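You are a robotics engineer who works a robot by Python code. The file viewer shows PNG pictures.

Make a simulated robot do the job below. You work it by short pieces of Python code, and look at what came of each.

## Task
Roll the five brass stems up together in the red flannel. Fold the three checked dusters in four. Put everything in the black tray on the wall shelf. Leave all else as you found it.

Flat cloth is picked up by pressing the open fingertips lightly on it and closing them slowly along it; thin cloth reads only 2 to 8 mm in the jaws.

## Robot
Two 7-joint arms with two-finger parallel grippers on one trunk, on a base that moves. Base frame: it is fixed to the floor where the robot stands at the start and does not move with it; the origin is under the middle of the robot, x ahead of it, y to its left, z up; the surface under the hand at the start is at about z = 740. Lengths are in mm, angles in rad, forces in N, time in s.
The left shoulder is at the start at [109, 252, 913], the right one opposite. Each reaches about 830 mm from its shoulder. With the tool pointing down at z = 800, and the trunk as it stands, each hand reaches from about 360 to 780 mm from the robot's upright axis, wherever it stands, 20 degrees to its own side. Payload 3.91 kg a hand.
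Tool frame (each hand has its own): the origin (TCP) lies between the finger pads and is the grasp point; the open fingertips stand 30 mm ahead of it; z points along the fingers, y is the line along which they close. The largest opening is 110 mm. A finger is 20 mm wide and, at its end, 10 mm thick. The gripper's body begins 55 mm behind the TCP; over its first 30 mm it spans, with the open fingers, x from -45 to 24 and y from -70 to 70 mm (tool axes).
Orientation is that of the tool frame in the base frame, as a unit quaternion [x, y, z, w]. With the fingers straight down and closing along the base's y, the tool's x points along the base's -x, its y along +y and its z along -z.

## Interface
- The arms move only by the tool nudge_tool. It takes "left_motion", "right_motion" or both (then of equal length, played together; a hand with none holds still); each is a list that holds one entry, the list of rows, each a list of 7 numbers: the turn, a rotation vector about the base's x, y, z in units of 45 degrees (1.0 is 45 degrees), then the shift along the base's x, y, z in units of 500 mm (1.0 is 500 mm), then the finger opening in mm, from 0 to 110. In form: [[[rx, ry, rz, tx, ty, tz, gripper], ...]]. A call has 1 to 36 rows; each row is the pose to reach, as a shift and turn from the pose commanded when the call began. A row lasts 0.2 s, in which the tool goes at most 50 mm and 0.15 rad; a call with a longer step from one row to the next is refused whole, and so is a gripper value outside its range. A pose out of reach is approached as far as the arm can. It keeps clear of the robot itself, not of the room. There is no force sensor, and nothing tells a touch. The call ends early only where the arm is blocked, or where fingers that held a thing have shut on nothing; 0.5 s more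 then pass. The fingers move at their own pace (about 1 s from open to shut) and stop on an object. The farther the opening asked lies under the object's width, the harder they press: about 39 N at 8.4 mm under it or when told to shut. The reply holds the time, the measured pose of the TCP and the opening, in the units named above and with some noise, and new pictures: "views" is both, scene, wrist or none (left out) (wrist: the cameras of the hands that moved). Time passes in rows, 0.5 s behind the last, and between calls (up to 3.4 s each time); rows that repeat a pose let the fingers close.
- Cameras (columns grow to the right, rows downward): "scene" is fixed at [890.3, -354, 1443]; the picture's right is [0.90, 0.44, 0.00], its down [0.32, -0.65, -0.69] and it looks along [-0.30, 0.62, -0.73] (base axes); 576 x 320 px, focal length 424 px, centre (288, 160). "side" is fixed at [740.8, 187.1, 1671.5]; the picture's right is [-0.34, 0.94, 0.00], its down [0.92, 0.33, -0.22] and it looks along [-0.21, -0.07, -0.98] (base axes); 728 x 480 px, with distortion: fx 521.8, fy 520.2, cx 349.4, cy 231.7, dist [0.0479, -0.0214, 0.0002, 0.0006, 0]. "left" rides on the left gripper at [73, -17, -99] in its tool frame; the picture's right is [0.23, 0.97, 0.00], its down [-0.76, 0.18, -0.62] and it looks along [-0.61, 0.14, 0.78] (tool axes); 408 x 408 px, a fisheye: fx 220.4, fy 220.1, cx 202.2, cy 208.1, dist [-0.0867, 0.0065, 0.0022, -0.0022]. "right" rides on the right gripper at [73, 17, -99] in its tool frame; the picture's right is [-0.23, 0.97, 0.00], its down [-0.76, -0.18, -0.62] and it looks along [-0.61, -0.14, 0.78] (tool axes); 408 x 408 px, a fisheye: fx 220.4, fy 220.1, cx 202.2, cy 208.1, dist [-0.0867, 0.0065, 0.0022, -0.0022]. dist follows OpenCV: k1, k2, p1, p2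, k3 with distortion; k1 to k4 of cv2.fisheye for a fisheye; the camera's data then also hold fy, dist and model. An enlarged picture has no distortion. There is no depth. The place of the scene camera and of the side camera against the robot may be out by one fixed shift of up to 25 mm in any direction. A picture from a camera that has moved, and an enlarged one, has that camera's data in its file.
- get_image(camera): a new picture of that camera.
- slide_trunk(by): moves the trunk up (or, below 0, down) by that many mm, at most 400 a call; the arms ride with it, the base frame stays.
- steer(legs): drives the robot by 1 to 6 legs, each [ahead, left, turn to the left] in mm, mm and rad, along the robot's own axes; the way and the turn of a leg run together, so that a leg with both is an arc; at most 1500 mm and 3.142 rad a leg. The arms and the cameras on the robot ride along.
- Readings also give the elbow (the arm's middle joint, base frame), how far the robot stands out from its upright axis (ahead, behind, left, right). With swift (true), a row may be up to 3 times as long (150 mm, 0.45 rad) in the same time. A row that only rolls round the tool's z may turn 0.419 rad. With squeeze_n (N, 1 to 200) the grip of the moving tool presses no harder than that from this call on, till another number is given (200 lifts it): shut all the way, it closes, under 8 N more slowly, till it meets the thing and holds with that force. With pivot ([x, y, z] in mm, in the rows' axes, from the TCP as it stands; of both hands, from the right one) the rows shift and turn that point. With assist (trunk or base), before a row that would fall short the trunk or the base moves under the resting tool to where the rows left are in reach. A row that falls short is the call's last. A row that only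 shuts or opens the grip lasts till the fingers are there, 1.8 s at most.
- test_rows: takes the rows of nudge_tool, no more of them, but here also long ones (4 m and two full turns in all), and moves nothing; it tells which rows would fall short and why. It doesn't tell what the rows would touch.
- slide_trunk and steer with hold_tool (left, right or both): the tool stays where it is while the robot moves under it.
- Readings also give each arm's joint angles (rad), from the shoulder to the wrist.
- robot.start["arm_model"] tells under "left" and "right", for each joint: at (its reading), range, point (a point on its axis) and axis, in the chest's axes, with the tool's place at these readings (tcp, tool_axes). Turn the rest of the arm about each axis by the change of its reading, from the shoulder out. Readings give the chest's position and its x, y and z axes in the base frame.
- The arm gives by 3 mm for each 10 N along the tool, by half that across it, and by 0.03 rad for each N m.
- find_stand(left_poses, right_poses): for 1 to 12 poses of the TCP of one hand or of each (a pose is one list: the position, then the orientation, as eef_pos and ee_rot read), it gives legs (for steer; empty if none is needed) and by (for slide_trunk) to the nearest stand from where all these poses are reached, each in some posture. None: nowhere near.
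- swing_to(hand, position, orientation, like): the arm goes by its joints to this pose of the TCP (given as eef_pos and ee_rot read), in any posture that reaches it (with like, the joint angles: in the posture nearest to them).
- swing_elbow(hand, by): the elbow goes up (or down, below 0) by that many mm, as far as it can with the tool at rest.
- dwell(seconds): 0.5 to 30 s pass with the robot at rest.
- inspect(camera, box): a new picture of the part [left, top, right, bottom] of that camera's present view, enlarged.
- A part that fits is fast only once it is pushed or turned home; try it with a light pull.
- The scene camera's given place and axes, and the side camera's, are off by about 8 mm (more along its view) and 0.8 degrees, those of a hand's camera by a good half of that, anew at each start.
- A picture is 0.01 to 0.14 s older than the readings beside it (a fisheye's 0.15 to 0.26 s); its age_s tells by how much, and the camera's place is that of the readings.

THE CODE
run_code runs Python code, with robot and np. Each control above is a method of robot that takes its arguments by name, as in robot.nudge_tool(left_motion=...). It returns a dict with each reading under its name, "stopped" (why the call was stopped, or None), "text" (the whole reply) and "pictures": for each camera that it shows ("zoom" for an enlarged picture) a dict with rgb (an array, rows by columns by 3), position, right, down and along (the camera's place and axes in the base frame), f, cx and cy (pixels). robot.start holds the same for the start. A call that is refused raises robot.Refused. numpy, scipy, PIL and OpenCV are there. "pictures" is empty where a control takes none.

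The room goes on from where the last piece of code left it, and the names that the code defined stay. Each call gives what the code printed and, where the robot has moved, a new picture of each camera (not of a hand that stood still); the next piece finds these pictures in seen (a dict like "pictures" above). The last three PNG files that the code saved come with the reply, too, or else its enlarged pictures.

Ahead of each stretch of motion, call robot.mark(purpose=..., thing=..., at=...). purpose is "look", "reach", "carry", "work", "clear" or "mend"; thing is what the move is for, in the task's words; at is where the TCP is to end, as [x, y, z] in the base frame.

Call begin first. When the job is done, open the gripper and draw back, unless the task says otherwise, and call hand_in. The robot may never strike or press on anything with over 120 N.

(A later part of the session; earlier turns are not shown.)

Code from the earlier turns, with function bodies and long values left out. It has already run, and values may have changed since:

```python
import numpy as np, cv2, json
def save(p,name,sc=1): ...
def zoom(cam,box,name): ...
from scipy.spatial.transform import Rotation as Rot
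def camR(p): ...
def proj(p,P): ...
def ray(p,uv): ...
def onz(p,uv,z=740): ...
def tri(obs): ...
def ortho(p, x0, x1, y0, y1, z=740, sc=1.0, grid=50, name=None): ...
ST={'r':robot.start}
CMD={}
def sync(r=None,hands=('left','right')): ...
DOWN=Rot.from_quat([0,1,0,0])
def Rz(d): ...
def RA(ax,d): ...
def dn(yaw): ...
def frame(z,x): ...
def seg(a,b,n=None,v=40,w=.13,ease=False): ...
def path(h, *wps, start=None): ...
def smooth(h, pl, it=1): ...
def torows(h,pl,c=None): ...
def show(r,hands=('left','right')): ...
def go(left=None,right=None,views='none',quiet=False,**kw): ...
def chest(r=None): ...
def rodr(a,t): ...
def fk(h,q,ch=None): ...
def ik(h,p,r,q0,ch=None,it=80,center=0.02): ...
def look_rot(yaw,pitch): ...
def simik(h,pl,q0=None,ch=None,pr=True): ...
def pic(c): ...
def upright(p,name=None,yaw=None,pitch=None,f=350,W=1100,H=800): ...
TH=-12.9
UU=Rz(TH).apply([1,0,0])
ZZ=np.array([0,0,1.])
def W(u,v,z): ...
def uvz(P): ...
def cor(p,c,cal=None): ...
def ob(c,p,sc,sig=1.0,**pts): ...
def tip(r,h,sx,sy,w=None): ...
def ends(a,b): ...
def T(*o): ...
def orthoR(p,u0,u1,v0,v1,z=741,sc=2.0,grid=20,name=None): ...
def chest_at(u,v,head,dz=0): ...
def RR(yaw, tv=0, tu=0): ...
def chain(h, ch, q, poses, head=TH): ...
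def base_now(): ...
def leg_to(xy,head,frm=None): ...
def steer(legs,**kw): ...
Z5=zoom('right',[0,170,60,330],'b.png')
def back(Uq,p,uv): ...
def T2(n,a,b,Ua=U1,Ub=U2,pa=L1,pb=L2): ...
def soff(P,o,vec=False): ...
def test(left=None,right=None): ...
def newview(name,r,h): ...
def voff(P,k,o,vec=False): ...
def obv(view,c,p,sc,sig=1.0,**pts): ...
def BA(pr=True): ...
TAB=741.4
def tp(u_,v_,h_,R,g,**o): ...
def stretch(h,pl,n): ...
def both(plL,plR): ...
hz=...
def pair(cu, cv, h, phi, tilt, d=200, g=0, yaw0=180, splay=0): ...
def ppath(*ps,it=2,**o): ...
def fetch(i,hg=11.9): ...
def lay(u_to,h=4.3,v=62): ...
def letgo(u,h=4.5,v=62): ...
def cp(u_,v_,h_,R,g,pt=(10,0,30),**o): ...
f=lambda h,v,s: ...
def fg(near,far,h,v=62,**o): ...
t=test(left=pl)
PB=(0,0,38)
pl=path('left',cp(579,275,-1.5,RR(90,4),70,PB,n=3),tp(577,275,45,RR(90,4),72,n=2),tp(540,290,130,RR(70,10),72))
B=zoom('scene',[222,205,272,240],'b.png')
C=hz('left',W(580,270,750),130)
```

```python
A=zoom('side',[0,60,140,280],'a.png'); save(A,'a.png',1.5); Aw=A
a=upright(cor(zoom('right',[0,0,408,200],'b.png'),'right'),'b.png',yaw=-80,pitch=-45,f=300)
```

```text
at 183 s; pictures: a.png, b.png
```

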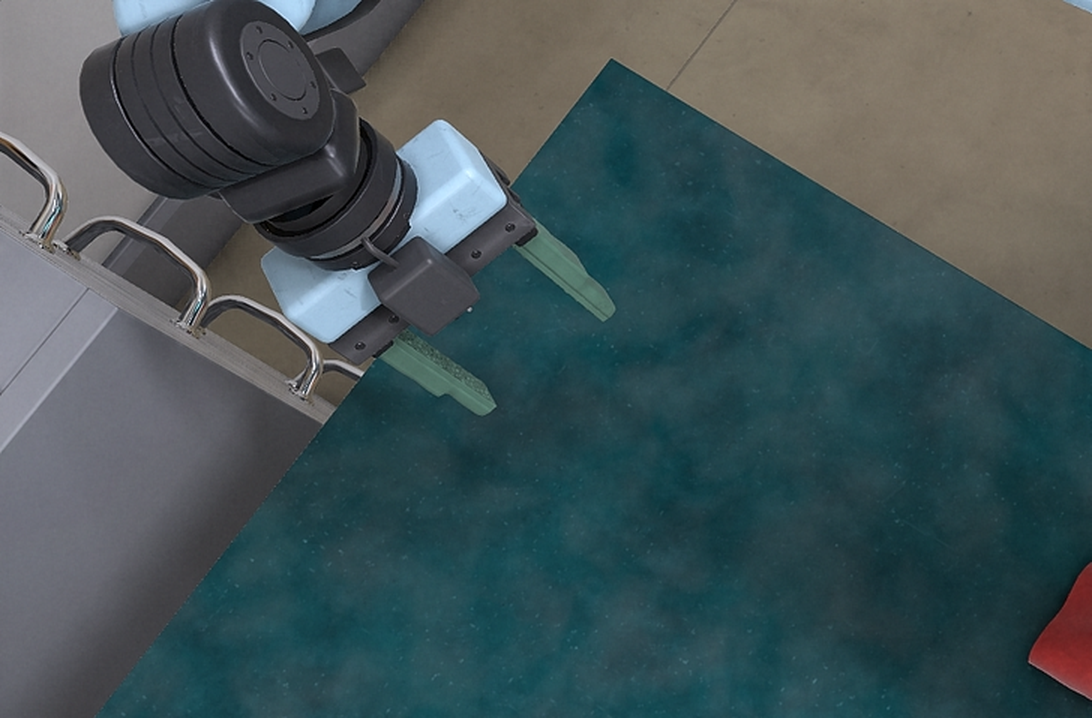

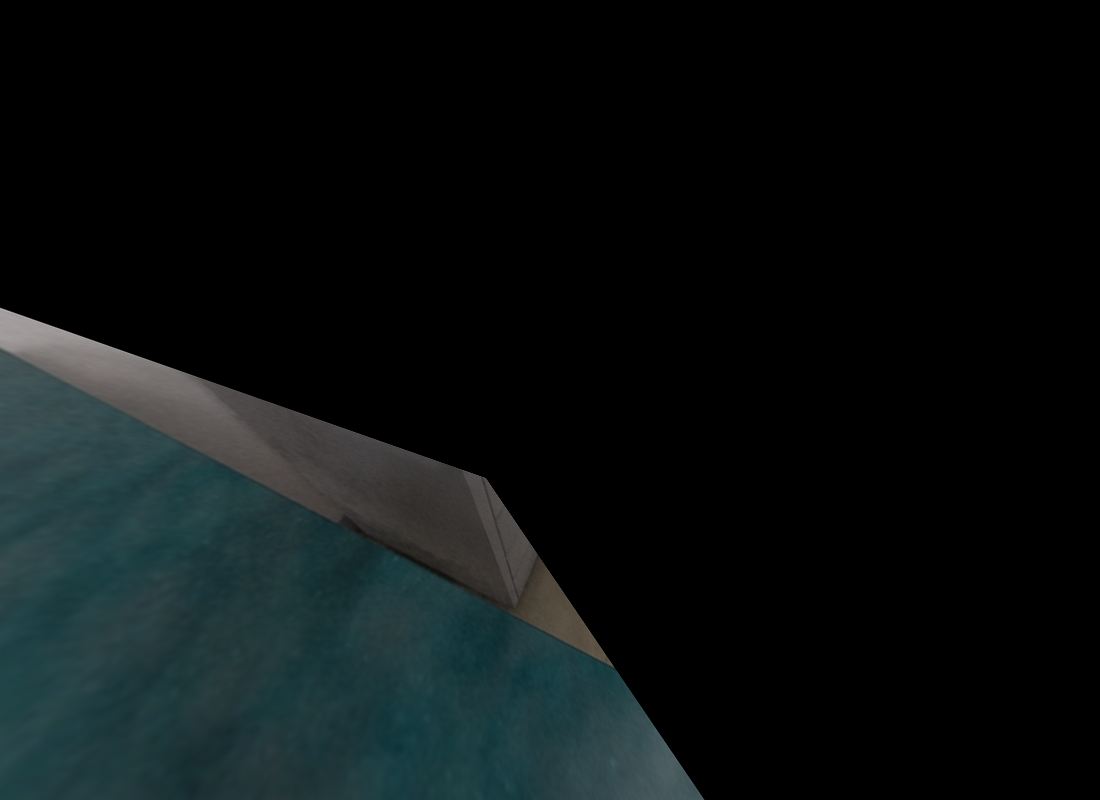

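```python
cA=cor(Aw,'side')
for n,uv,zz in [('floorline',(210,272),0),('floorline2',(420,10),0),('skirt top',(140,215),100),('cab top corner',(115,310),820),('tab corner',(612,59),741.4)]:
    print(n,uvz(onz(cA,np.array(uv)/1.5,zz)).round())
print('cab foot',uvz(onz(a,(515,605),0)).round(),uvz(onz(a,(538,557),0)).round())
def wall_rot(pitch,yaw=-90,roll=0): return Rz(TH+yaw)*RA([0,-1,0],pitch)*DOWN*Rz(roll)
for dz,bv in [(0,-330),(0,-400)]:
    ch=chest_at(200,bv,TH-90,dz); print(dz,bv)
    for h,s in (('left',1),('right',-1)):
        chain(h,ch,np.array(ST['r'][h+'_joint angles']),[('mid',W(200+s*200,bv-480,1000),wall_rot(60)),('look',W(200+s*150,-780,1150),wall_rot(110)),('grab135',W(200+s*110,-900,1260),wall_rot(135)),('grab160',W(200+s*110,-900,1260),wall_rot(160)),('horiz',W(200+s*110,-880,1400),wall_rot(100))])
```

```text
floorline [ 670. -942.    0.]
floorline2 [ 315. -946.    0.]
skirt top [ 661. -963.  100.]
cab top corner [ 719. -350.  820.]
tab corner [ 441. -266.  741.]
cab foot [ 725. -373.    0.] [ 718. -499.    0.]
0 -330
   left mid 0 [ 2.67  0.91 -1.22  2.43 -1.96  1.74 -1.72]
   left look 36 [ 2.74  0.7  -1.22  2.51 -2.8   1.85 -1.76]
   left grab135 109 [ 2.97  0.61 -1.5   1.93 -2.86  1.3  -1.74]
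   left grab160 254 [ 2.97  0.68 -1.44  1.97 -2.86  1.19 -1.74]
   left horiz 211 [ 2.94  0.24 -0.89  1.34 -2.63  1.5  -2.39]
   right mid 0 [ 2.57  0.88 -1.1   2.43  1.15 -1.81  1.39]
   right look 35 [ 2.48  0.6  -0.96  2.51  0.21 -1.92  1.14]
   right grab135 0 [ 2.35  0.42 -0.96  1.93 -0.39 -1.22  1.12]
   right grab160 0 [ 2.18  0.36 -0.91  1.76 -1.11 -0.92  1.5 ]
   right horiz 0 [ 2.77  0.05 -0.53  1.34  0.2  -1.6   0.5 ]
0 -400
   left mid 0 [ 2.67  0.91 -1.22  2.43 -1.96  1.74 -1.72]
   left look 64 [ 2.92  0.64 -1.06  2.51 -2.56  2.01 -1.8 ]
   left grab135 92 [ 2.97  0.66 -1.38  2.14 -2.86  1.46 -1.78]
   left grab160 239 [ 2.97  0.77 -1.31  2.18 -2.86  1.27 -1.88]
   left horiz 192 [ 2.92  0.19 -0.71  1.5  -2.7   1.74 -2.45]
   right mid 0 [ 2.57  0.88 -1.1   2.43  1.15 -1.81  1.39]
   right look 64 [ 2.92  0.64 -1.06  2.51  0.58 -2.01  1.34]
   right grab135 34 [ 2.45  0.47 -1.01  2.13 -0.29 -1.43  1.09]
   right grab160 0 [ 2.23  0.44 -0.97  2.01 -0.94 -1.08  1.32]
   right horiz 0 [ 2.81  0.03 -0.48  1.5   0.2  -1.8   0.49]
at 183 s; pictures: none, as the robot has not moved
```

```python
robot.mark(purpose='reach',thing='checked dusters',at=W(180,-780,1230).round().tolist())
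r=robot.slide_trunk(by=200); ST['r']=r; sync(r); print(r['text'])
r=steer([leg_to(W(170,-250,0),TH-90)]); print(r['chest position'],r['chest axes'])
```

```text
time_s: 186.3
left_eef_pos: [585.8, 162.7, 1099.6]
left_ee_rot: [-0.474, 0.876, -0.059, 0.067]
left_grip_width: 70.5
left_joint angles: [2.143, 0.67, -1.08, 1.991, -1.475, 1.988, -0.611]
left_elbow: [537.9, 444.1, 1143.9]
right_eef_pos: [568.3, -294.3, 1038.9]
right_ee_rot: [-0.47, 0.865, 0.129, 0.116]
right_grip_width: 70.8
right_joint angles: [1.806, 0.834, -0.838, 1.623, 1.67, -1.864, -0.429]
right_elbow: [300.1, -448.1, 1066.0]
trunk travel left (down, up): [-374.0, 140.0]
robot x, y, heading: [106.1, 90.5, -0.217]
stands out: [590.0, 300.0, 510.0, 560.0]
chest position: [156.6, 79.6, 1120.5]
chest axes: [[0.8542, -0.1899, -0.4841], [0.217, 0.9762, 0.0001], [0.4725, -0.1051, 0.875]]
base [ 171.8 -248.6    0. ] room head -89.1 stopped None [600.0, 300.0, 510.0, 560.0]
left [ 353.5 -699.5 1100.4] 70.5
right [ -95.1 -788.7 1039.7] 70.8
[102.0, -332.3, 1120.7] [[-0.1826, -0.8556, -0.4843], [0.978, -0.2087, 0.0], [-0.101, -0.4736, 0.8749]]
at 191 s; pictures: scene, right, left, side
```

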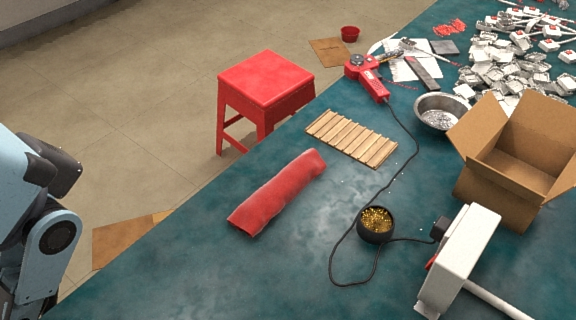

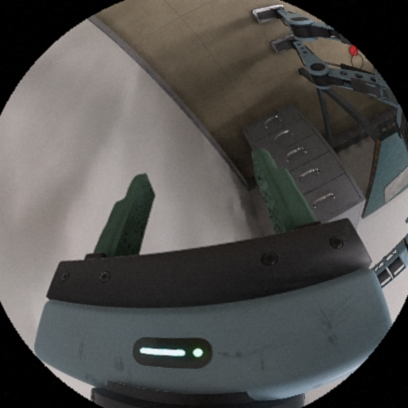

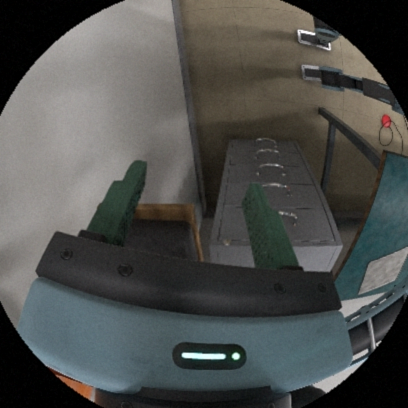

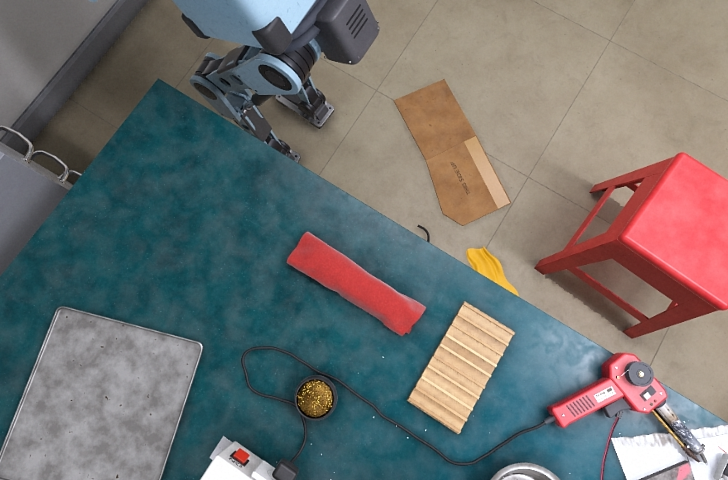

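```python
TL1=pic('left'); TL1z=zoom('left',[110,180,230,280],'a.png'); save(TL1z,'a.png',2)
CH200=(np.array([52.,0,1120.5]),RA([0,1,0],28.96).as_matrix())
def chest_at2(u,v,head,c=CH200):
    R=Rz(TH+head).as_matrix(); return W(u,v,0)+R@c[0],R@c[1]
print(chest_at2(171.8,-248.6,-89.1),chest())
plL=smooth('left',path('left',(W(330,-740,1150),wall_rot(50,-90,-35),60),(W(300,-780,1240),wall_rot(100),40)),1)
plR=smooth('right',path('right',(W(0,-770,1130),wall_rot(50,-90,-35),60),(W(60,-780,1240),wall_rot(100),40)),1)
bb=both(plL,plR); test(**bb)
for h in bb: simik(h,bb[h])
```

```text
(array([ 101.1525864 , -331.54367804, 1120.5       ]), array([[-0.18191399,  0.9781476 , -0.10067061],
       [-0.85583802, -0.20791169, -0.47361799],
       [-0.4841989 ,  0.        ,  0.87495795]])) (array([ 102. , -332.3, 1120.7]), array([[-1.82599089e-01,  9.77981999e-01, -1.01038518e-01],
       [-8.55641446e-01, -2.08689263e-01, -4.73631194e-01],
       [-4.84288436e-01, -3.18813842e-05,  8.74908401e-01]]))
17 rows: every row is in reach
worst 58.7 qend [ 2.67  0.63 -1.72  2.28 -2.86  1.6  -1.43] elbow [ 463. -672. 1268.]
worst 0.1 qend [ 2.15  0.61 -1.3   2.29  0.05 -1.69  1.35] elbow [-371. -544. 1140.]
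at 191 s; pictures: scene, side, a.png
```

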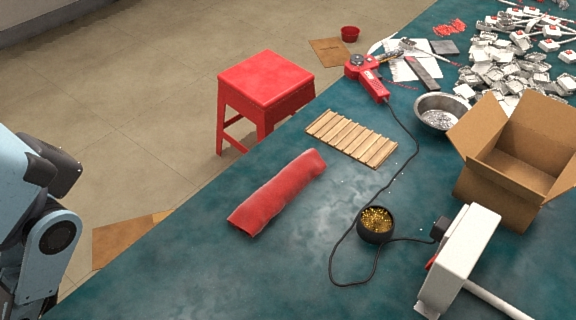

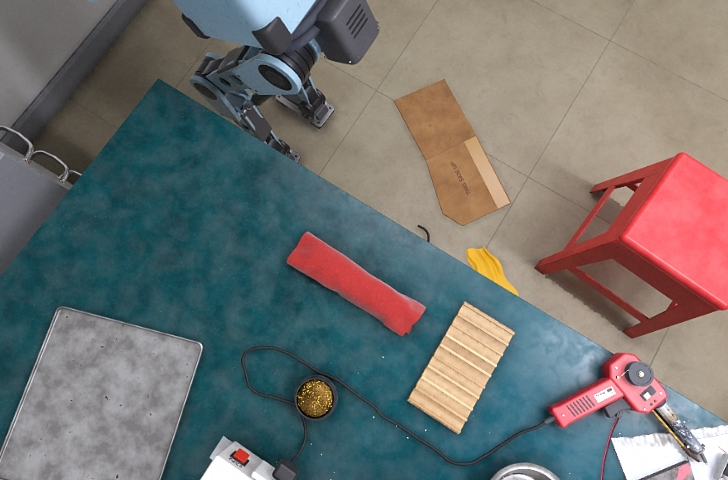

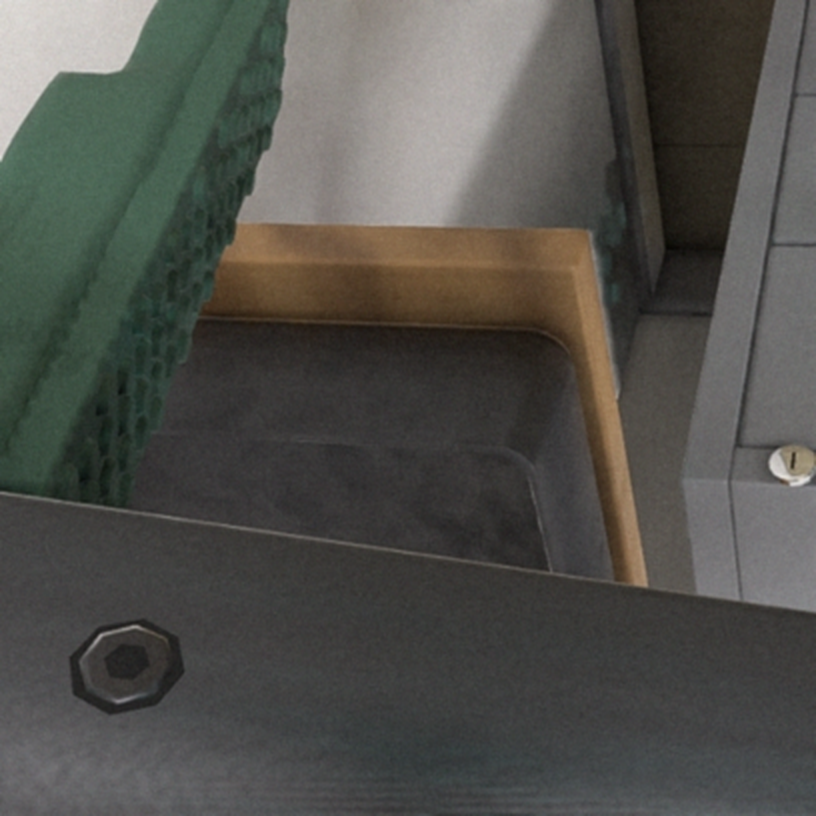

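```python
plR=smooth('right',path('right',(W(-30,-760,1130),wall_rot(50,-90,-35),60),(W(40,-765,1235),wall_rot(100),40)),1)
t=test(right=plR)
if 'every row' in t['text']:
    robot.mark(purpose='reach',thing='green checked duster',at=plR[-1][0].round().tolist())
    r=go(right=plR)
    D1=pic('right'); UD1=upright(cor(D1,'right'),'a.png',yaw=TH-75,pitch=25,f=400)
```

```text
17 rows: every row is in reach
right [-131.3 -753.6 1235.1] err [0.5 1.  0.1] 0.003 grip 39.6 q [1.922, 0.606, -1.066, 2.377, -0.031, -1.712, 1.155]
t 194.7 stopped None chest [101.5, -332.0, 1121.4]
at 195 s; pictures: scene, right, side, a.png
```

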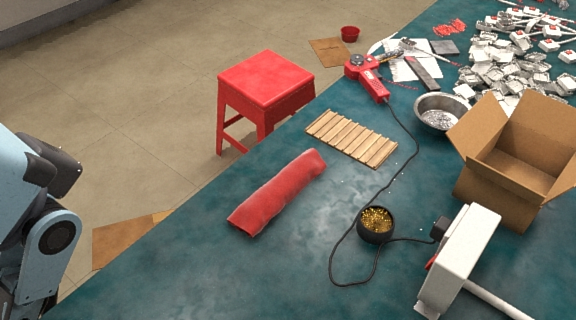

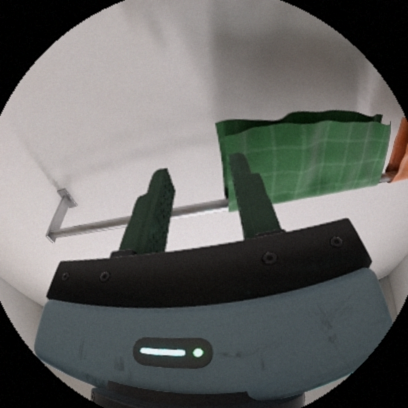

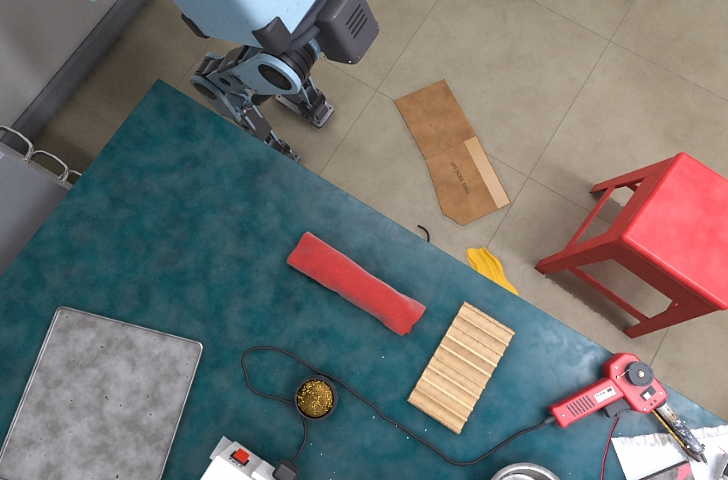

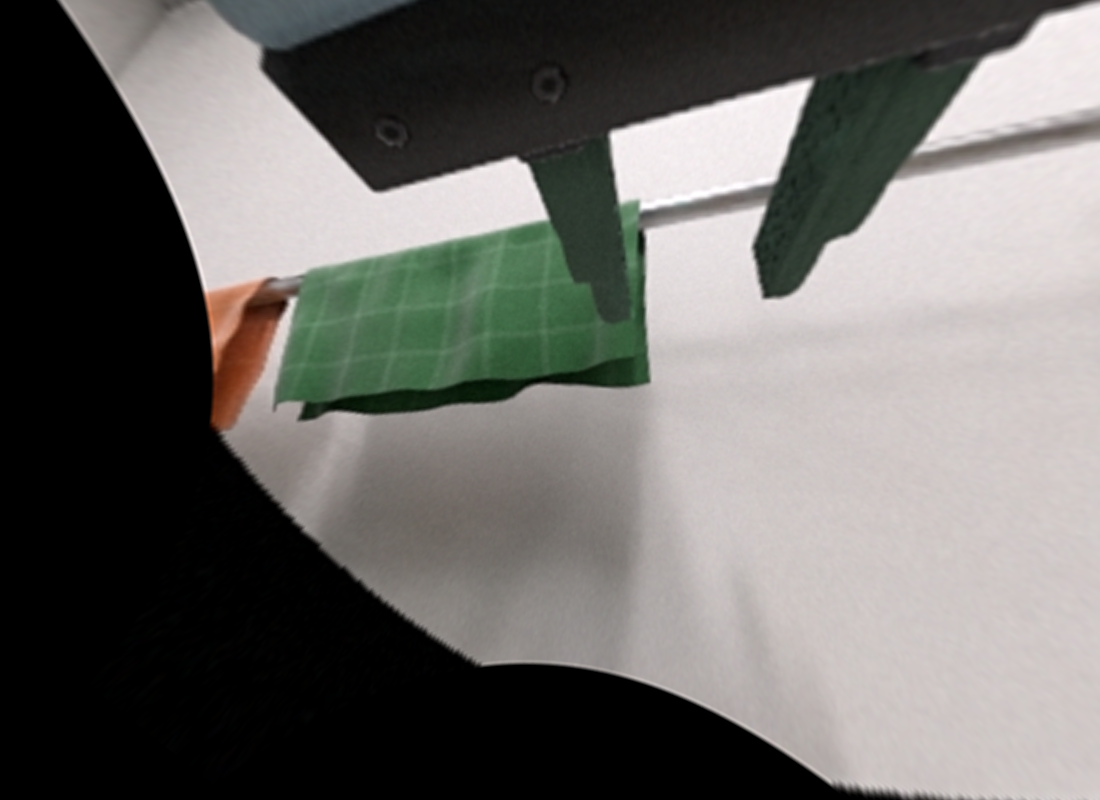

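```python
D1a=zoom('right',[200,100,300,220],'a.png'); D1b=zoom('right',[330,95,408,200],'b.png')
def up2(p,c,P,f=1200,name=None,W_=900,H_=700):
    q=cor(p,c); d=np.array(P)-q['position']
    return upright(q,name,yaw=np.degrees(np.arctan2(d[1],d[0])),pitch=np.degrees(np.arctan2(d[2],np.hypot(d[0],d[1]))),f=f,W=W_,H=H_)
Ua=up2(D1a,'right',W(85,-890,1300),1200,'a.png'); Ub=up2(D1b,'right',W(290,-890,1300),1400,'b.png'); Uc=up2(Z5,'right',W(180,-890,1300),2200,'c.png')
```

```text
at 195 s; pictures: a.png, b.png, c.png
```

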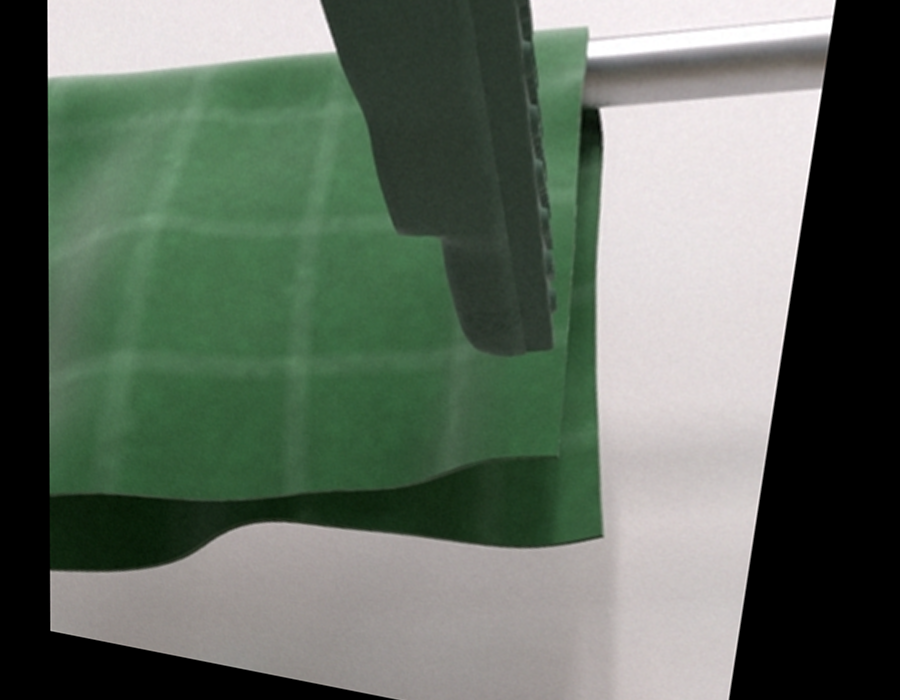

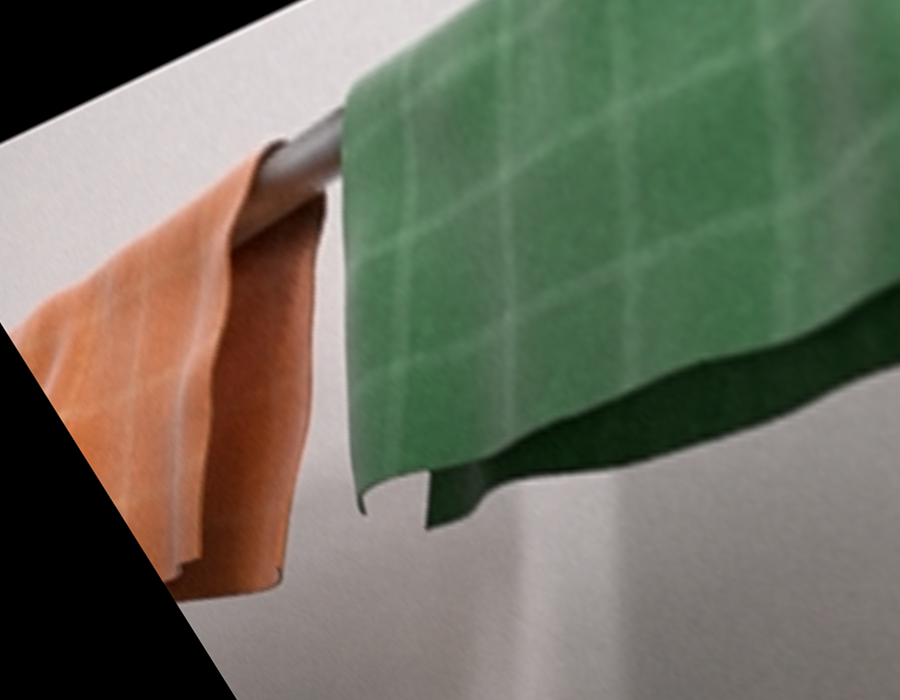

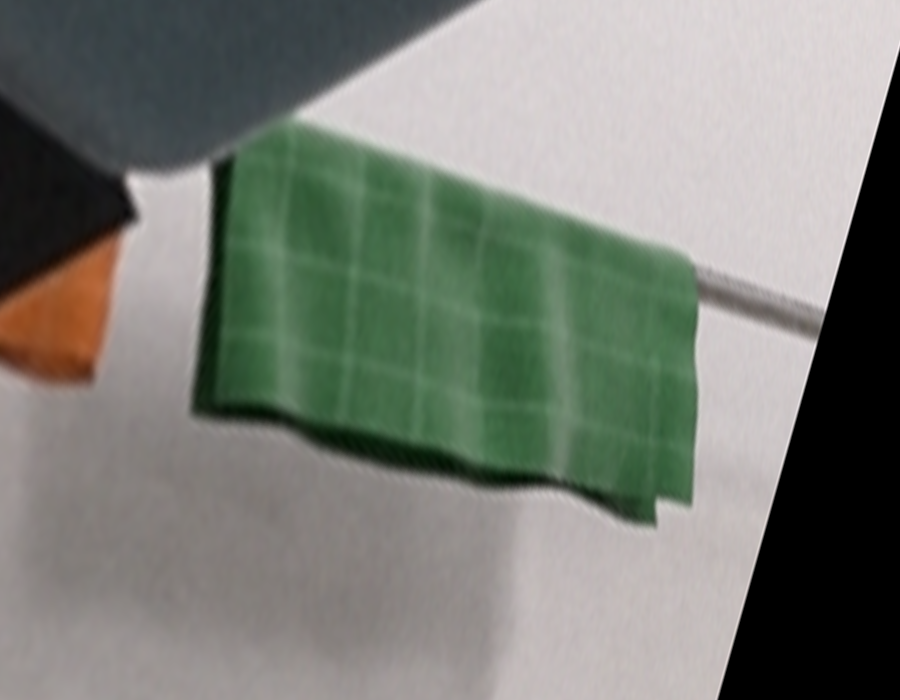

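```python
def TT(n,*o):
    x,e=tri(list(o)); print(n,uvz(x).round(1),e); return x
TT('front R',(Ua,(559,456)),(Uc,(692,506)))
TT('rear R',(Ua,(603,537)),(Uc,(656,526)))
TT('front L',(Ub,(365,515)),(Uc,(216,402)))
TT('rear L',(Ub,(427,530)),(Uc,(193,413)))
TT('rail at R',(Ua,(590,72)),(Uc,(697,283)))
TT('orange front R',(Ub,(200,558)),(Uc,(95,372)))
TT('orange rear R',(Ub,(282,580)),(Uc,(93,383)))
```

```text
front R [  63.1 -867.  1254. ] [3.7, 3.7]
rear R [  56.2 -895.3 1252.1] [3.8, 3.8]
front L [ 301.5 -875.  1253.1] [3.5, 3.5]
rear L [ 299.7 -892.3 1253.2] [3.2, 3.2]
rail at R [  51.3 -869.8 1356.4] [2.7, 2.7]
orange front R [ 356.6 -866.1 1252.1] [5.2, 5.2]
orange rear R [ 347.5 -884.1 1251.3] [1.9, 1.9]
at 195 s; pictures: none, as the robot has not moved
```

```python
def upR(h,p,yaw=-90,spl=0):
    # tool pitched p deg from straight down toward room direction yaw, camera on the outer side
    f_=Rz(yaw).apply(UU); l=np.cross(ZZ,f_); s=1 if h=='left' else -1
    R=frame(-ZZ*np.cos(np.radians(p))+f_*np.sin(np.radians(p)),s*l)
    return R*RA([0,1,0],-spl)
def tq(u_,v_,z_,R,g,**o): return (W(u_,v_,z_)-R.apply([0,0,30]),R,g,o)
pR=tq(80,-835,1205,upR('right',135),22); pL=tq(285,-835,1205,upR('left',135),22)
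plR=path('right',pR); test(right=plR); QR,_=simik('right',plR)
qL,ep,er,pts=ik('left',pL[0],pL[1],QR[-1]); print(qL.round(2),ep,er,uvz(pts[3]).round())
q0=np.array(ST['r']['left_joint angles'])
for t in np.linspace(0,1,9):
    x,R,pts,_=fk('left',q0+(qL-q0)*t); print(uvz(x+R@[0,0,30]).round(),uvz(pts[3]).round())
```

```text
13 rows: every row is in reach
worst 0.0 qend [ 1.75  0.54 -1.4   2.   -1.03 -1.4   0.01] elbow [-351. -547. 1022.]
[ 1.73  0.56 -1.37  2.01 -1.04 -1.35  0.04] 0.009094940057806037 1.1928702200280758e-05 [ 580. -595. 1017.]
[ 353. -705. 1071.] [ 615. -588. 1145.]
[ 260. -708. 1058.] [ 611. -592. 1130.]
[ 179. -705. 1075.] [ 607. -595. 1114.]
[ 123. -707. 1115.] [ 602. -598. 1098.]
[  99. -720. 1165.] [ 598. -599. 1082.]
[ 108. -747. 1211.] [ 593. -600. 1066.]
[ 147. -782. 1238.] [ 589. -599. 1049.]
[ 210. -815. 1237.] [ 585. -598. 1033.]
[ 285. -835. 1205.] [ 580. -595. 1017.]
at 195 s; pictures: scene, side
```

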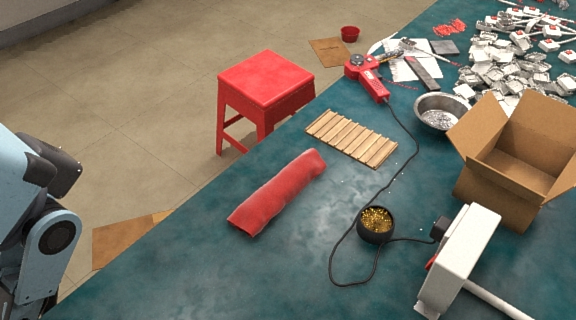

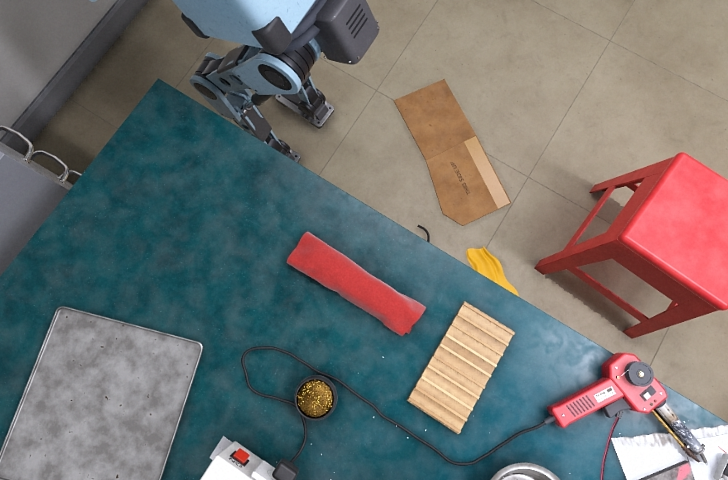

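```python
pL1=tq(390,-810,1190,upR('left',130),22)
qL,ep,er,pts=ik('left',pL1[0],pL1[1],qL); print(qL.round(2),ep,er,uvz(pts[3]).round())
for t in np.linspace(0,1,9):
    x,R,pts,_=fk('left',q0+(qL-q0)*t); print(uvz(x+R@[0,0,30]).round(),uvz(pts[3]).round())
```

```text
[ 1.65  0.91 -1.31  2.24 -0.95 -1.28  0.12] 0.011185424298907906 1.5905580182877142e-05 [ 673. -521. 1026.]
[ 353. -705. 1071.] [ 615. -588. 1145.]
[ 275. -703. 1055.] [ 623. -584. 1127.]
[ 210. -698. 1067.] [ 631. -578. 1110.]
[ 167. -699. 1103.] [ 638. -571. 1094.]
[ 154. -711. 1150.] [ 646. -563. 1078.]
[ 175. -737. 1193.] [ 653. -554. 1064.]
[ 226. -769. 1219.] [ 660. -544. 1050.]
[ 301. -798. 1219.] [ 667. -533. 1038.]
[ 390. -810. 1190.] [ 673. -521. 1026.]
at 195 s; pictures: none, as the robot has not moved
```

```python
robot.mark(purpose='reach',thing='green checked duster',at=pL[0].round().tolist())
r=robot.swing_to(hand='left',position=pL1[0].tolist(),orientation=pL1[1].as_quat().tolist(),like=qL.tolist()); ST['r']=r; sync(r,('left',)); show(r)
if not r['stopped']:
    DL0=pic('left')
    pR=tq(80,-838,1212,upR('right',135),22); pL=tq(285,-838,1212,upR('left',135),22)
    bb=both(path('left',pL),path('right',pR)); t=test(**bb)
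    if 'every row' in t['text']:
        r=go(**bb)
        DL=hz('left',W(290,-878,1258),70,'a.png',2); DR=hz('right',W(70,-878,1258),70,'b.png',2)
```

```text
Traceback (most recent call last):
  File "code77", line 3, in <module>
    r=robot.swing_to(hand='left',position=pL1[0].tolist(),orientation=pL1[1].as_quat().tolist(),like=qL.tolist()); ST['r']=r; sync(r,('left',)); show(r)
Refused: it found no way there; nothing moved
at 195 s; pictures: scene, side
```

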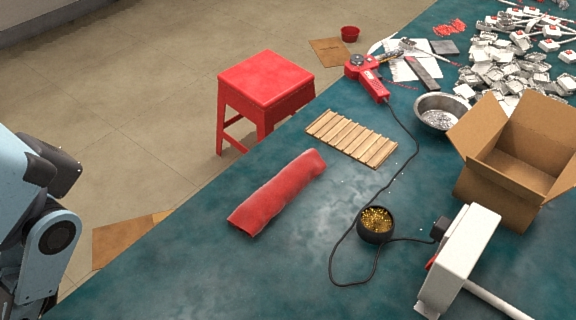

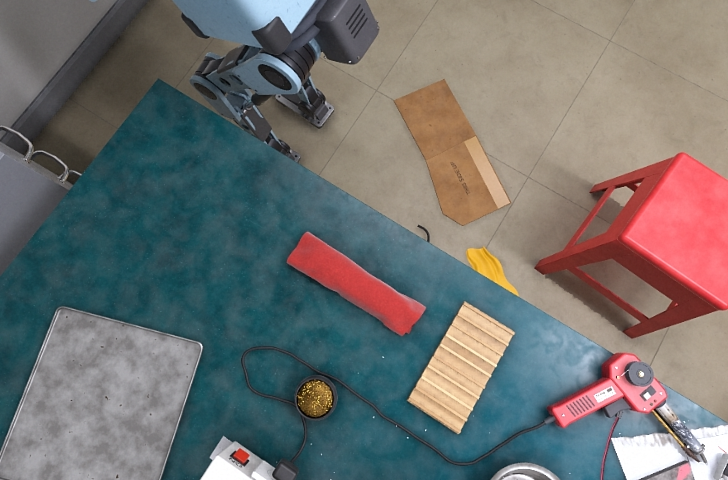

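```python
pR=tq(80,-838,1212,upR('right',135),22); pL=tq(285,-838,1212,upR('left',135),22)
qE,_,_,_=ik('left',pL[0],pL[1],qL)
def jrows(h,qs,g0,g1,n):
    out=[]; off=CMD[h][0]-fk(h,qs[0])[0]
    from scipy.interpolate import CubicSpline
    cs=CubicSpline(np.linspace(0,1,len(qs)),np.array(qs),bc_type='natural')
    for t in np.linspace(0,1,n+1)[1:]:
        x,R,pts,_=fk(h,cs(t)); out.append([x+off*(1-t),Rot.from_matrix(R),g0+(g1-g0)*t])
    return out
qm=(q0+qE)/2+np.array([0,.30,.25,-.05,0,0,0])
plL=jrows('left',[q0,qm,qE],70,22,30)
for p in plL[2::3]: print(uvz(p[0]+p[1].apply([0,0,30])).round(),end=' ')
prev=CMD['left']; print(max((b[1]*a[1].inv()).magnitude() for a,b in zip([prev]+plL[:-1],plL)))
t=test(left=plL)
```

```text
[ 313. -725. 1087.] [ 283. -748. 1126.] [ 268. -770. 1179.] [ 266. -788. 1235.] [ 271. -802. 1282.] [ 277. -813. 1310.] [ 282. -823. 1317.] [ 285. -833. 1301.] [ 285. -840. 1265.] [ 285. -838. 1212.] 0.1298923465074087
30 rows: left hand would fall short: row 29 (row 29: joint 1, 5 at its end (1 is at the shoulder); short by 12.0 mm and 4.363 rad; another posture of the arm reaches the last pose; with assist the robot looks for a place from which the rows are in reach)
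at 195 s; pictures: scene, side
```

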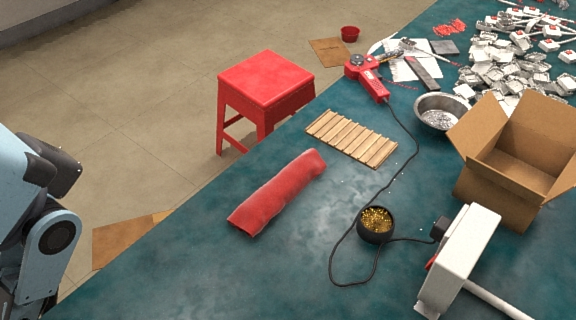

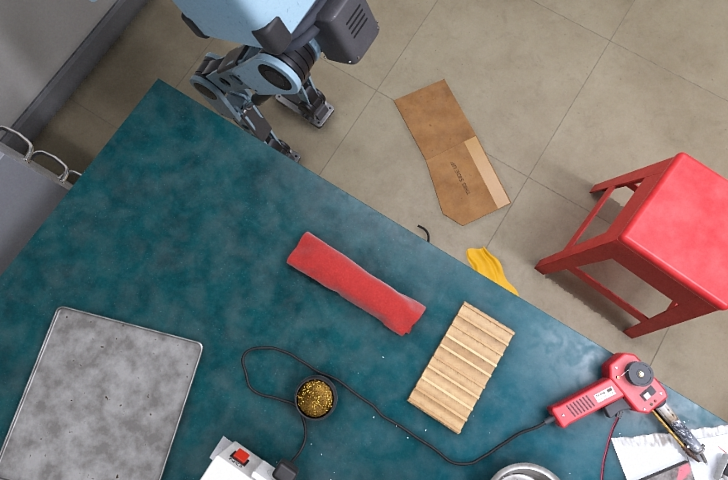

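```python
def swinginfo(h,qa,qb):
    xs=np.array([fk(h,qa+(qb-qa)*t)[0] for t in np.linspace(0,1,21)]); d=xs[-1]-xs[0]
    tt=np.clip((xs-xs[0])@d/(d@d),0,1); dev=np.linalg.norm(xs-xs[0]-tt[:,None]*d,axis=1).max()
    return round(dev),uvz(xs).min(0).round(),round(min(xs[0,2],xs[-1,2])-xs[:,2].min())
for (u,v,z_,p,yw) in [(300,-815,1200,125,-115),(320,-810,1200,125,-125),(330,-810,1190,120,-120),(310,-820,1205,130,-120)]:
    P_=tq(u,v,z_,upR('left',p,yw),22); qq,ep,er,pts=ik('left',P_[0],P_[1],qE); print((u,v,z_,p,yw),qq.round(2),round(ep,1),swinginfo('left',q0,qq))
```

```text
(300, -815, 1200, 125, -115) [ 1.7   0.85 -1.26  2.21 -0.85 -0.9   0.32] 0.0 (163, array([ 177., -793., 1082.]), 19)
(320, -810, 1200, 125, -125) [ 1.67  0.98 -1.23  2.18 -1.04 -0.68  0.66] 0.0 (137, array([ 210., -790., 1079.]), 21)
(330, -810, 1190, 120, -120) [ 1.69  1.01 -1.24  2.25 -0.82 -0.73  0.44] 0.0 (145, array([ 209., -788., 1080.]), 21)
(310, -820, 1205, 130, -120) [ 1.68  0.88 -1.26  2.13 -1.08 -0.82  0.59] 0.0 (149, array([ 191., -800., 1081.]), 20)
at 195 s; pictures: none, as the robot has not moved
```

```python
P_=tq(320,-810,1200,upR('left',125,-125),22); qq,ep,er,pts=ik('left',P_[0],P_[1],qE)
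robot.mark(purpose='reach',thing='green checked duster',at=pL[0].round().tolist())
r=robot.swing_to(hand='left',position=P_[0].tolist(),orientation=P_[1].as_quat().tolist(),like=qq.tolist()); ST['r']=r; sync(r,('left',)); show(r)
if not r['stopped']:
    DL0=pic('left')
    bb=both(path('left',pL),path('right',pR)); t=test(**bb)
    if 'every row' in t['text']:
        r=go(**bb)
        DL=hz('left',W(290,-878,1258),70,'a.png',2); DR=hz('right',W(70,-878,1258),70,'b.png',2)
```

```text
Traceback (most recent call last):
  File "code80", line 4, in <module>
    r=robot.swing_to(hand='left',position=P_[0].tolist(),orientation=P_[1].as_quat().tolist(),like=qq.tolist()); ST['r']=r; sync(r,('left',)); show(r)
Refused: it found no way there; nothing moved
at 195 s; pictures: scene, side
```

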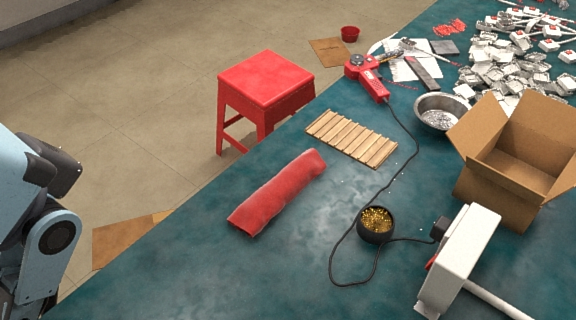

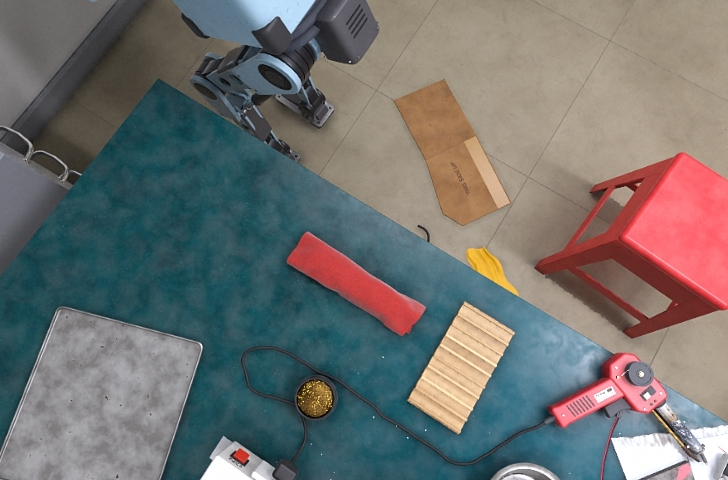

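```python
ok=False
for (u,v,z_,p,yw) in [(340,-780,1190,122,-128),(380,-780,1180,115,-125),(400,-750,1180,110,-130),(420,-770,1200,105,-125),(450,-760,1200,105,-130)]:
    P_=tq(u,v,z_,upR('left',p,yw),22); qq,ep,er,pts=ik('left',P_[0],P_[1],qE); print((u,v,z_,p,yw),qq.round(2),round(ep,1),swinginfo('left',q0,qq),uvz(pts[3]).round())
    if ep>2 or qq[5]>-.15: continue
    try:
        r=robot.swing_to(hand='left',position=P_[0].tolist(),orientation=P_[1].as_quat().tolist(),like=qq.tolist()); ST['r']=r; sync(r,('left',)); show(r); ok=True; break
    except robot.Refused as e: print('refused',e)
```

```text
(340, -780, 1190, 122, -128) [ 1.66  1.13 -1.24  2.28 -1.07 -0.63  0.76] 0.0 (120, array([ 233., -760., 1075.]), 25) [ 716. -469. 1053.]
refused it found no way there; nothing moved
(380, -780, 1180, 115, -125) [ 1.66  1.28 -1.21  2.32 -0.92 -0.54  0.72] 0.0 (93, array([ 260., -758., 1076.]), 25) [ 738. -427. 1073.]
refused it found no way there; nothing moved
(400, -750, 1180, 110, -130) [ 1.66  1.45 -1.16  2.37 -1.08 -0.37  1.  ] 0.0 (57, array([ 298., -729., 1074.]), 27) [ 753. -376. 1096.]
refused it found no way there; nothing moved
(420, -770, 1200, 105, -125) [ 1.83  1.46 -1.2   2.34 -0.49 -0.29  0.52] 0.0 (72, array([ 291., -746., 1084.]), 16) [ 754. -375. 1107.]
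refused it found no way there; nothing moved
(450, -760, 1200, 105, -130) [ 1.69  1.56 -1.07  2.27 -1.54 -0.17  1.61] 0.1 (54, array([ 342., -763., 1082.]), 18) [ 758. -342. 1114.]
refused it found no way there; nothing moved
at 195 s; pictures: scene, side
```

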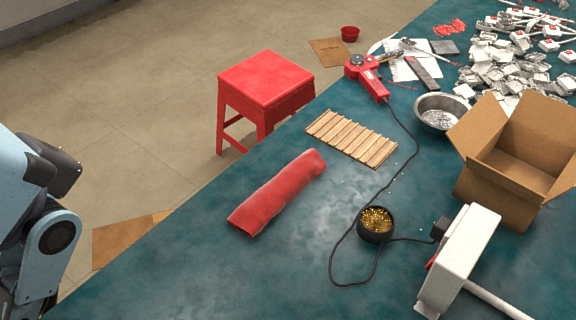

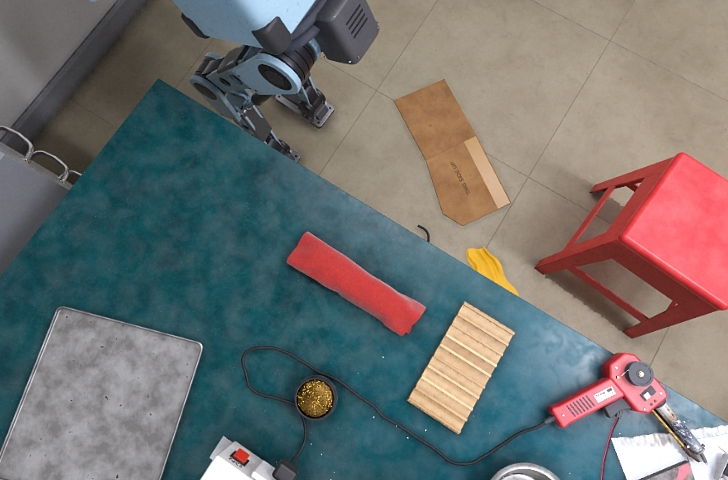

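```python
plL=jrows('left',[q0,qm,qE],70,22,30)[:10]
plL=[[p,R,max(22,70-6*i)] for i,(p,R,g) in enumerate(plL)]
t=test(left=plL)
if 'every row' in t['text']:
    r=go(left=plL); q1=np.array(r['left_joint angles'])
    for (u,v,z_,p,yw) in [(290,-825,1205,132,-100),(300,-815,1200,125,-115),(340,-780,1190,122,-128)]:
        P_=tq(u,v,z_,upR('left',p,yw),22); qq,ep,er,pts=ik('left',P_[0],P_[1],qE); print((u,v,z_,p,yw),qq.round(2),round(ep,1),swinginfo('left',q1,qq),uvz(pts[3]).round())
        try:
            r=robot.swing_to(hand='left',position=P_[0].tolist(),orientation=P_[1].as_quat().tolist(),like=qq.tolist()); ST['r']=r; sync(r,('left',)); show(r); break
        except robot.Refused as e: print('refused',e)
```

```text
10 rows: every row is in reach
left [ 114.7 -810.2 1209.1] err [0.8 0.1 0.5] 0.006 grip 21.9 q [1.888, 0.829, -0.798, 1.95, -1.396, 0.981, -0.387]
t 197.1 stopped None chest [101.6, -332.1, 1121.6]
(290, -825, 1205, 132, -100) [ 1.68  0.66 -1.29  2.11 -0.98 -1.17  0.12] 0.0 (80, array([ 223., -803., 1185.]), 0) [ 610. -574. 1011.]
refused it found no way there; nothing moved
(300, -815, 1200, 125, -115) [ 1.7   0.85 -1.26  2.21 -0.85 -0.9   0.32] 0.0 (59, array([ 240., -793., 1183.]), 0) [ 660. -539. 1031.]
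refused it found no way there; nothing moved
(340, -780, 1190, 122, -128) [ 1.66  1.13 -1.24  2.28 -1.07 -0.63  0.76] 0.0 (21, array([ 274., -765., 1174.]), 0) [ 716. -469. 1053.]
refused it found no way there; nothing moved
at 197 s; pictures: scene, left, side
```

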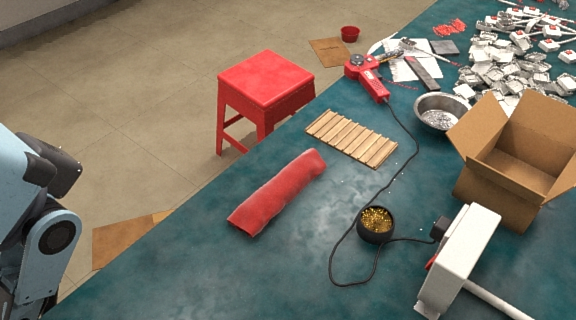

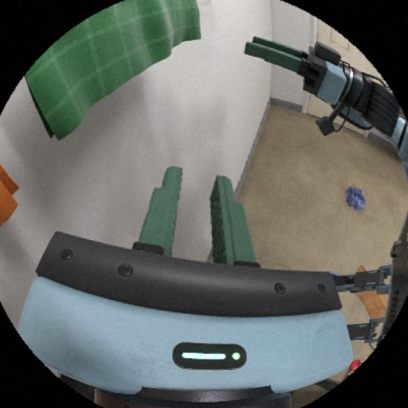

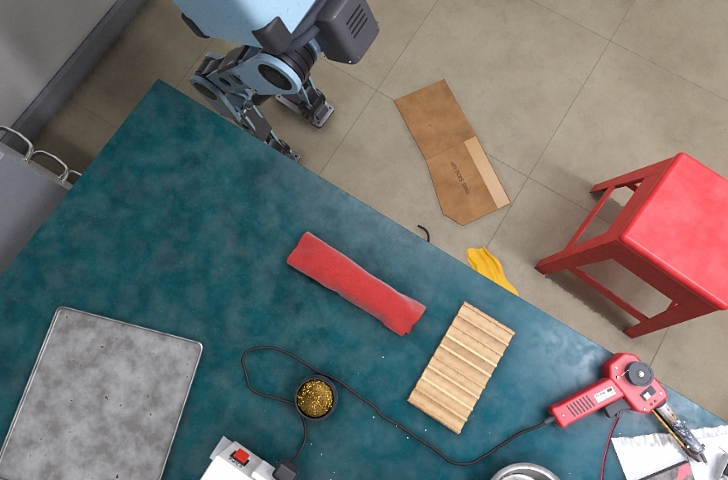

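```python
print(P_[0].tolist(),P_[1].as_quat().tolist(),qq.tolist())
try:
    r=robot.swing_to(hand='right',position=pR[0].tolist(),orientation=pR[1].as_quat().tolist(),like=QR[-1].tolist()); ST['r']=r; sync(r,('right',)); show(r)
except robot.Refused as e: print('refused',e)
print(robot.find_stand(left_poses=[list(map(float,np.r_[pL[0],pL[1].as_quat()]))])['text'])
```

```text
[177.0274558777279, -820.1734683793558, 1174.102422073004] [0.43776400130504445, -0.20833397957317148, -0.37584444819574264, 0.789747163893002] [1.6610543925341825, 1.1250308867336791, -1.235557197259588, 2.283129384506473, -1.0663665358285823, -0.6320143995549246, 0.7608730462554446]
refused it found no way there; nothing moved
legs: []
by: 0.0
at 197 s; pictures: scene, side
```

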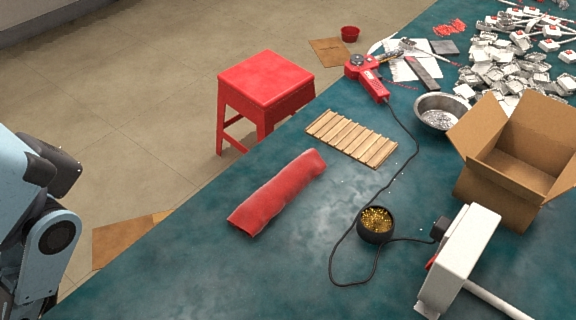

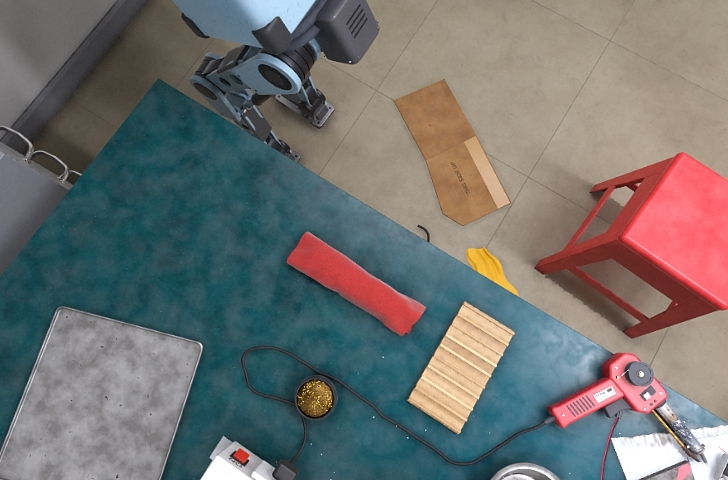

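```python
q1=np.array(ST['r']['left_joint angles'])
for dq in ([0,0,0,0],[0,.1,0,.15],[-.15,.1,0,.2]):
    qx=q1.copy(); qx[5]=-.65; qx[:4]+=dq
    pl=jrows('left',[q1,(q1+qx)/2,qx],22,22,13)
    print([tuple(uvz(p[0]+p[1].apply([0,0,30])).round()) for p in pl[3::3]])
    pl+=path('left',pL,start=pl[-1]); t=test(left=pl)
```

```text
[(np.float64(259.0), np.float64(-785.0), np.float64(1307.0)), (np.float64(286.0), np.float64(-775.0), np.float64(1385.0)), (np.float64(336.0), np.float64(-754.0), np.float64(1446.0)), (np.float64(403.0), np.float64(-724.0), np.float64(1484.0))]
22 rows: every row is in reach
[(np.float64(260.0), np.float64(-770.0), np.float64(1304.0)), (np.float64(283.0), np.float64(-748.0), np.float64(1379.0)), (np.float64(329.0), np.float64(-712.0), np.float64(1439.0)), (np.float64(391.0), np.float64(-668.0), np.float64(1477.0))]
23 rows: every row is in reach
[(np.float64(256.0), np.float64(-772.0), np.float64(1282.0)), (np.float64(276.0), np.float64(-756.0), np.float64(1342.0)), (np.float64(319.0), np.float64(-730.0), np.float64(1391.0)), (np.float64(378.0), np.float64(-699.0), np.float64(1420.0))]
22 rows: every row is in reach
at 197 s; pictures: scene, side
```

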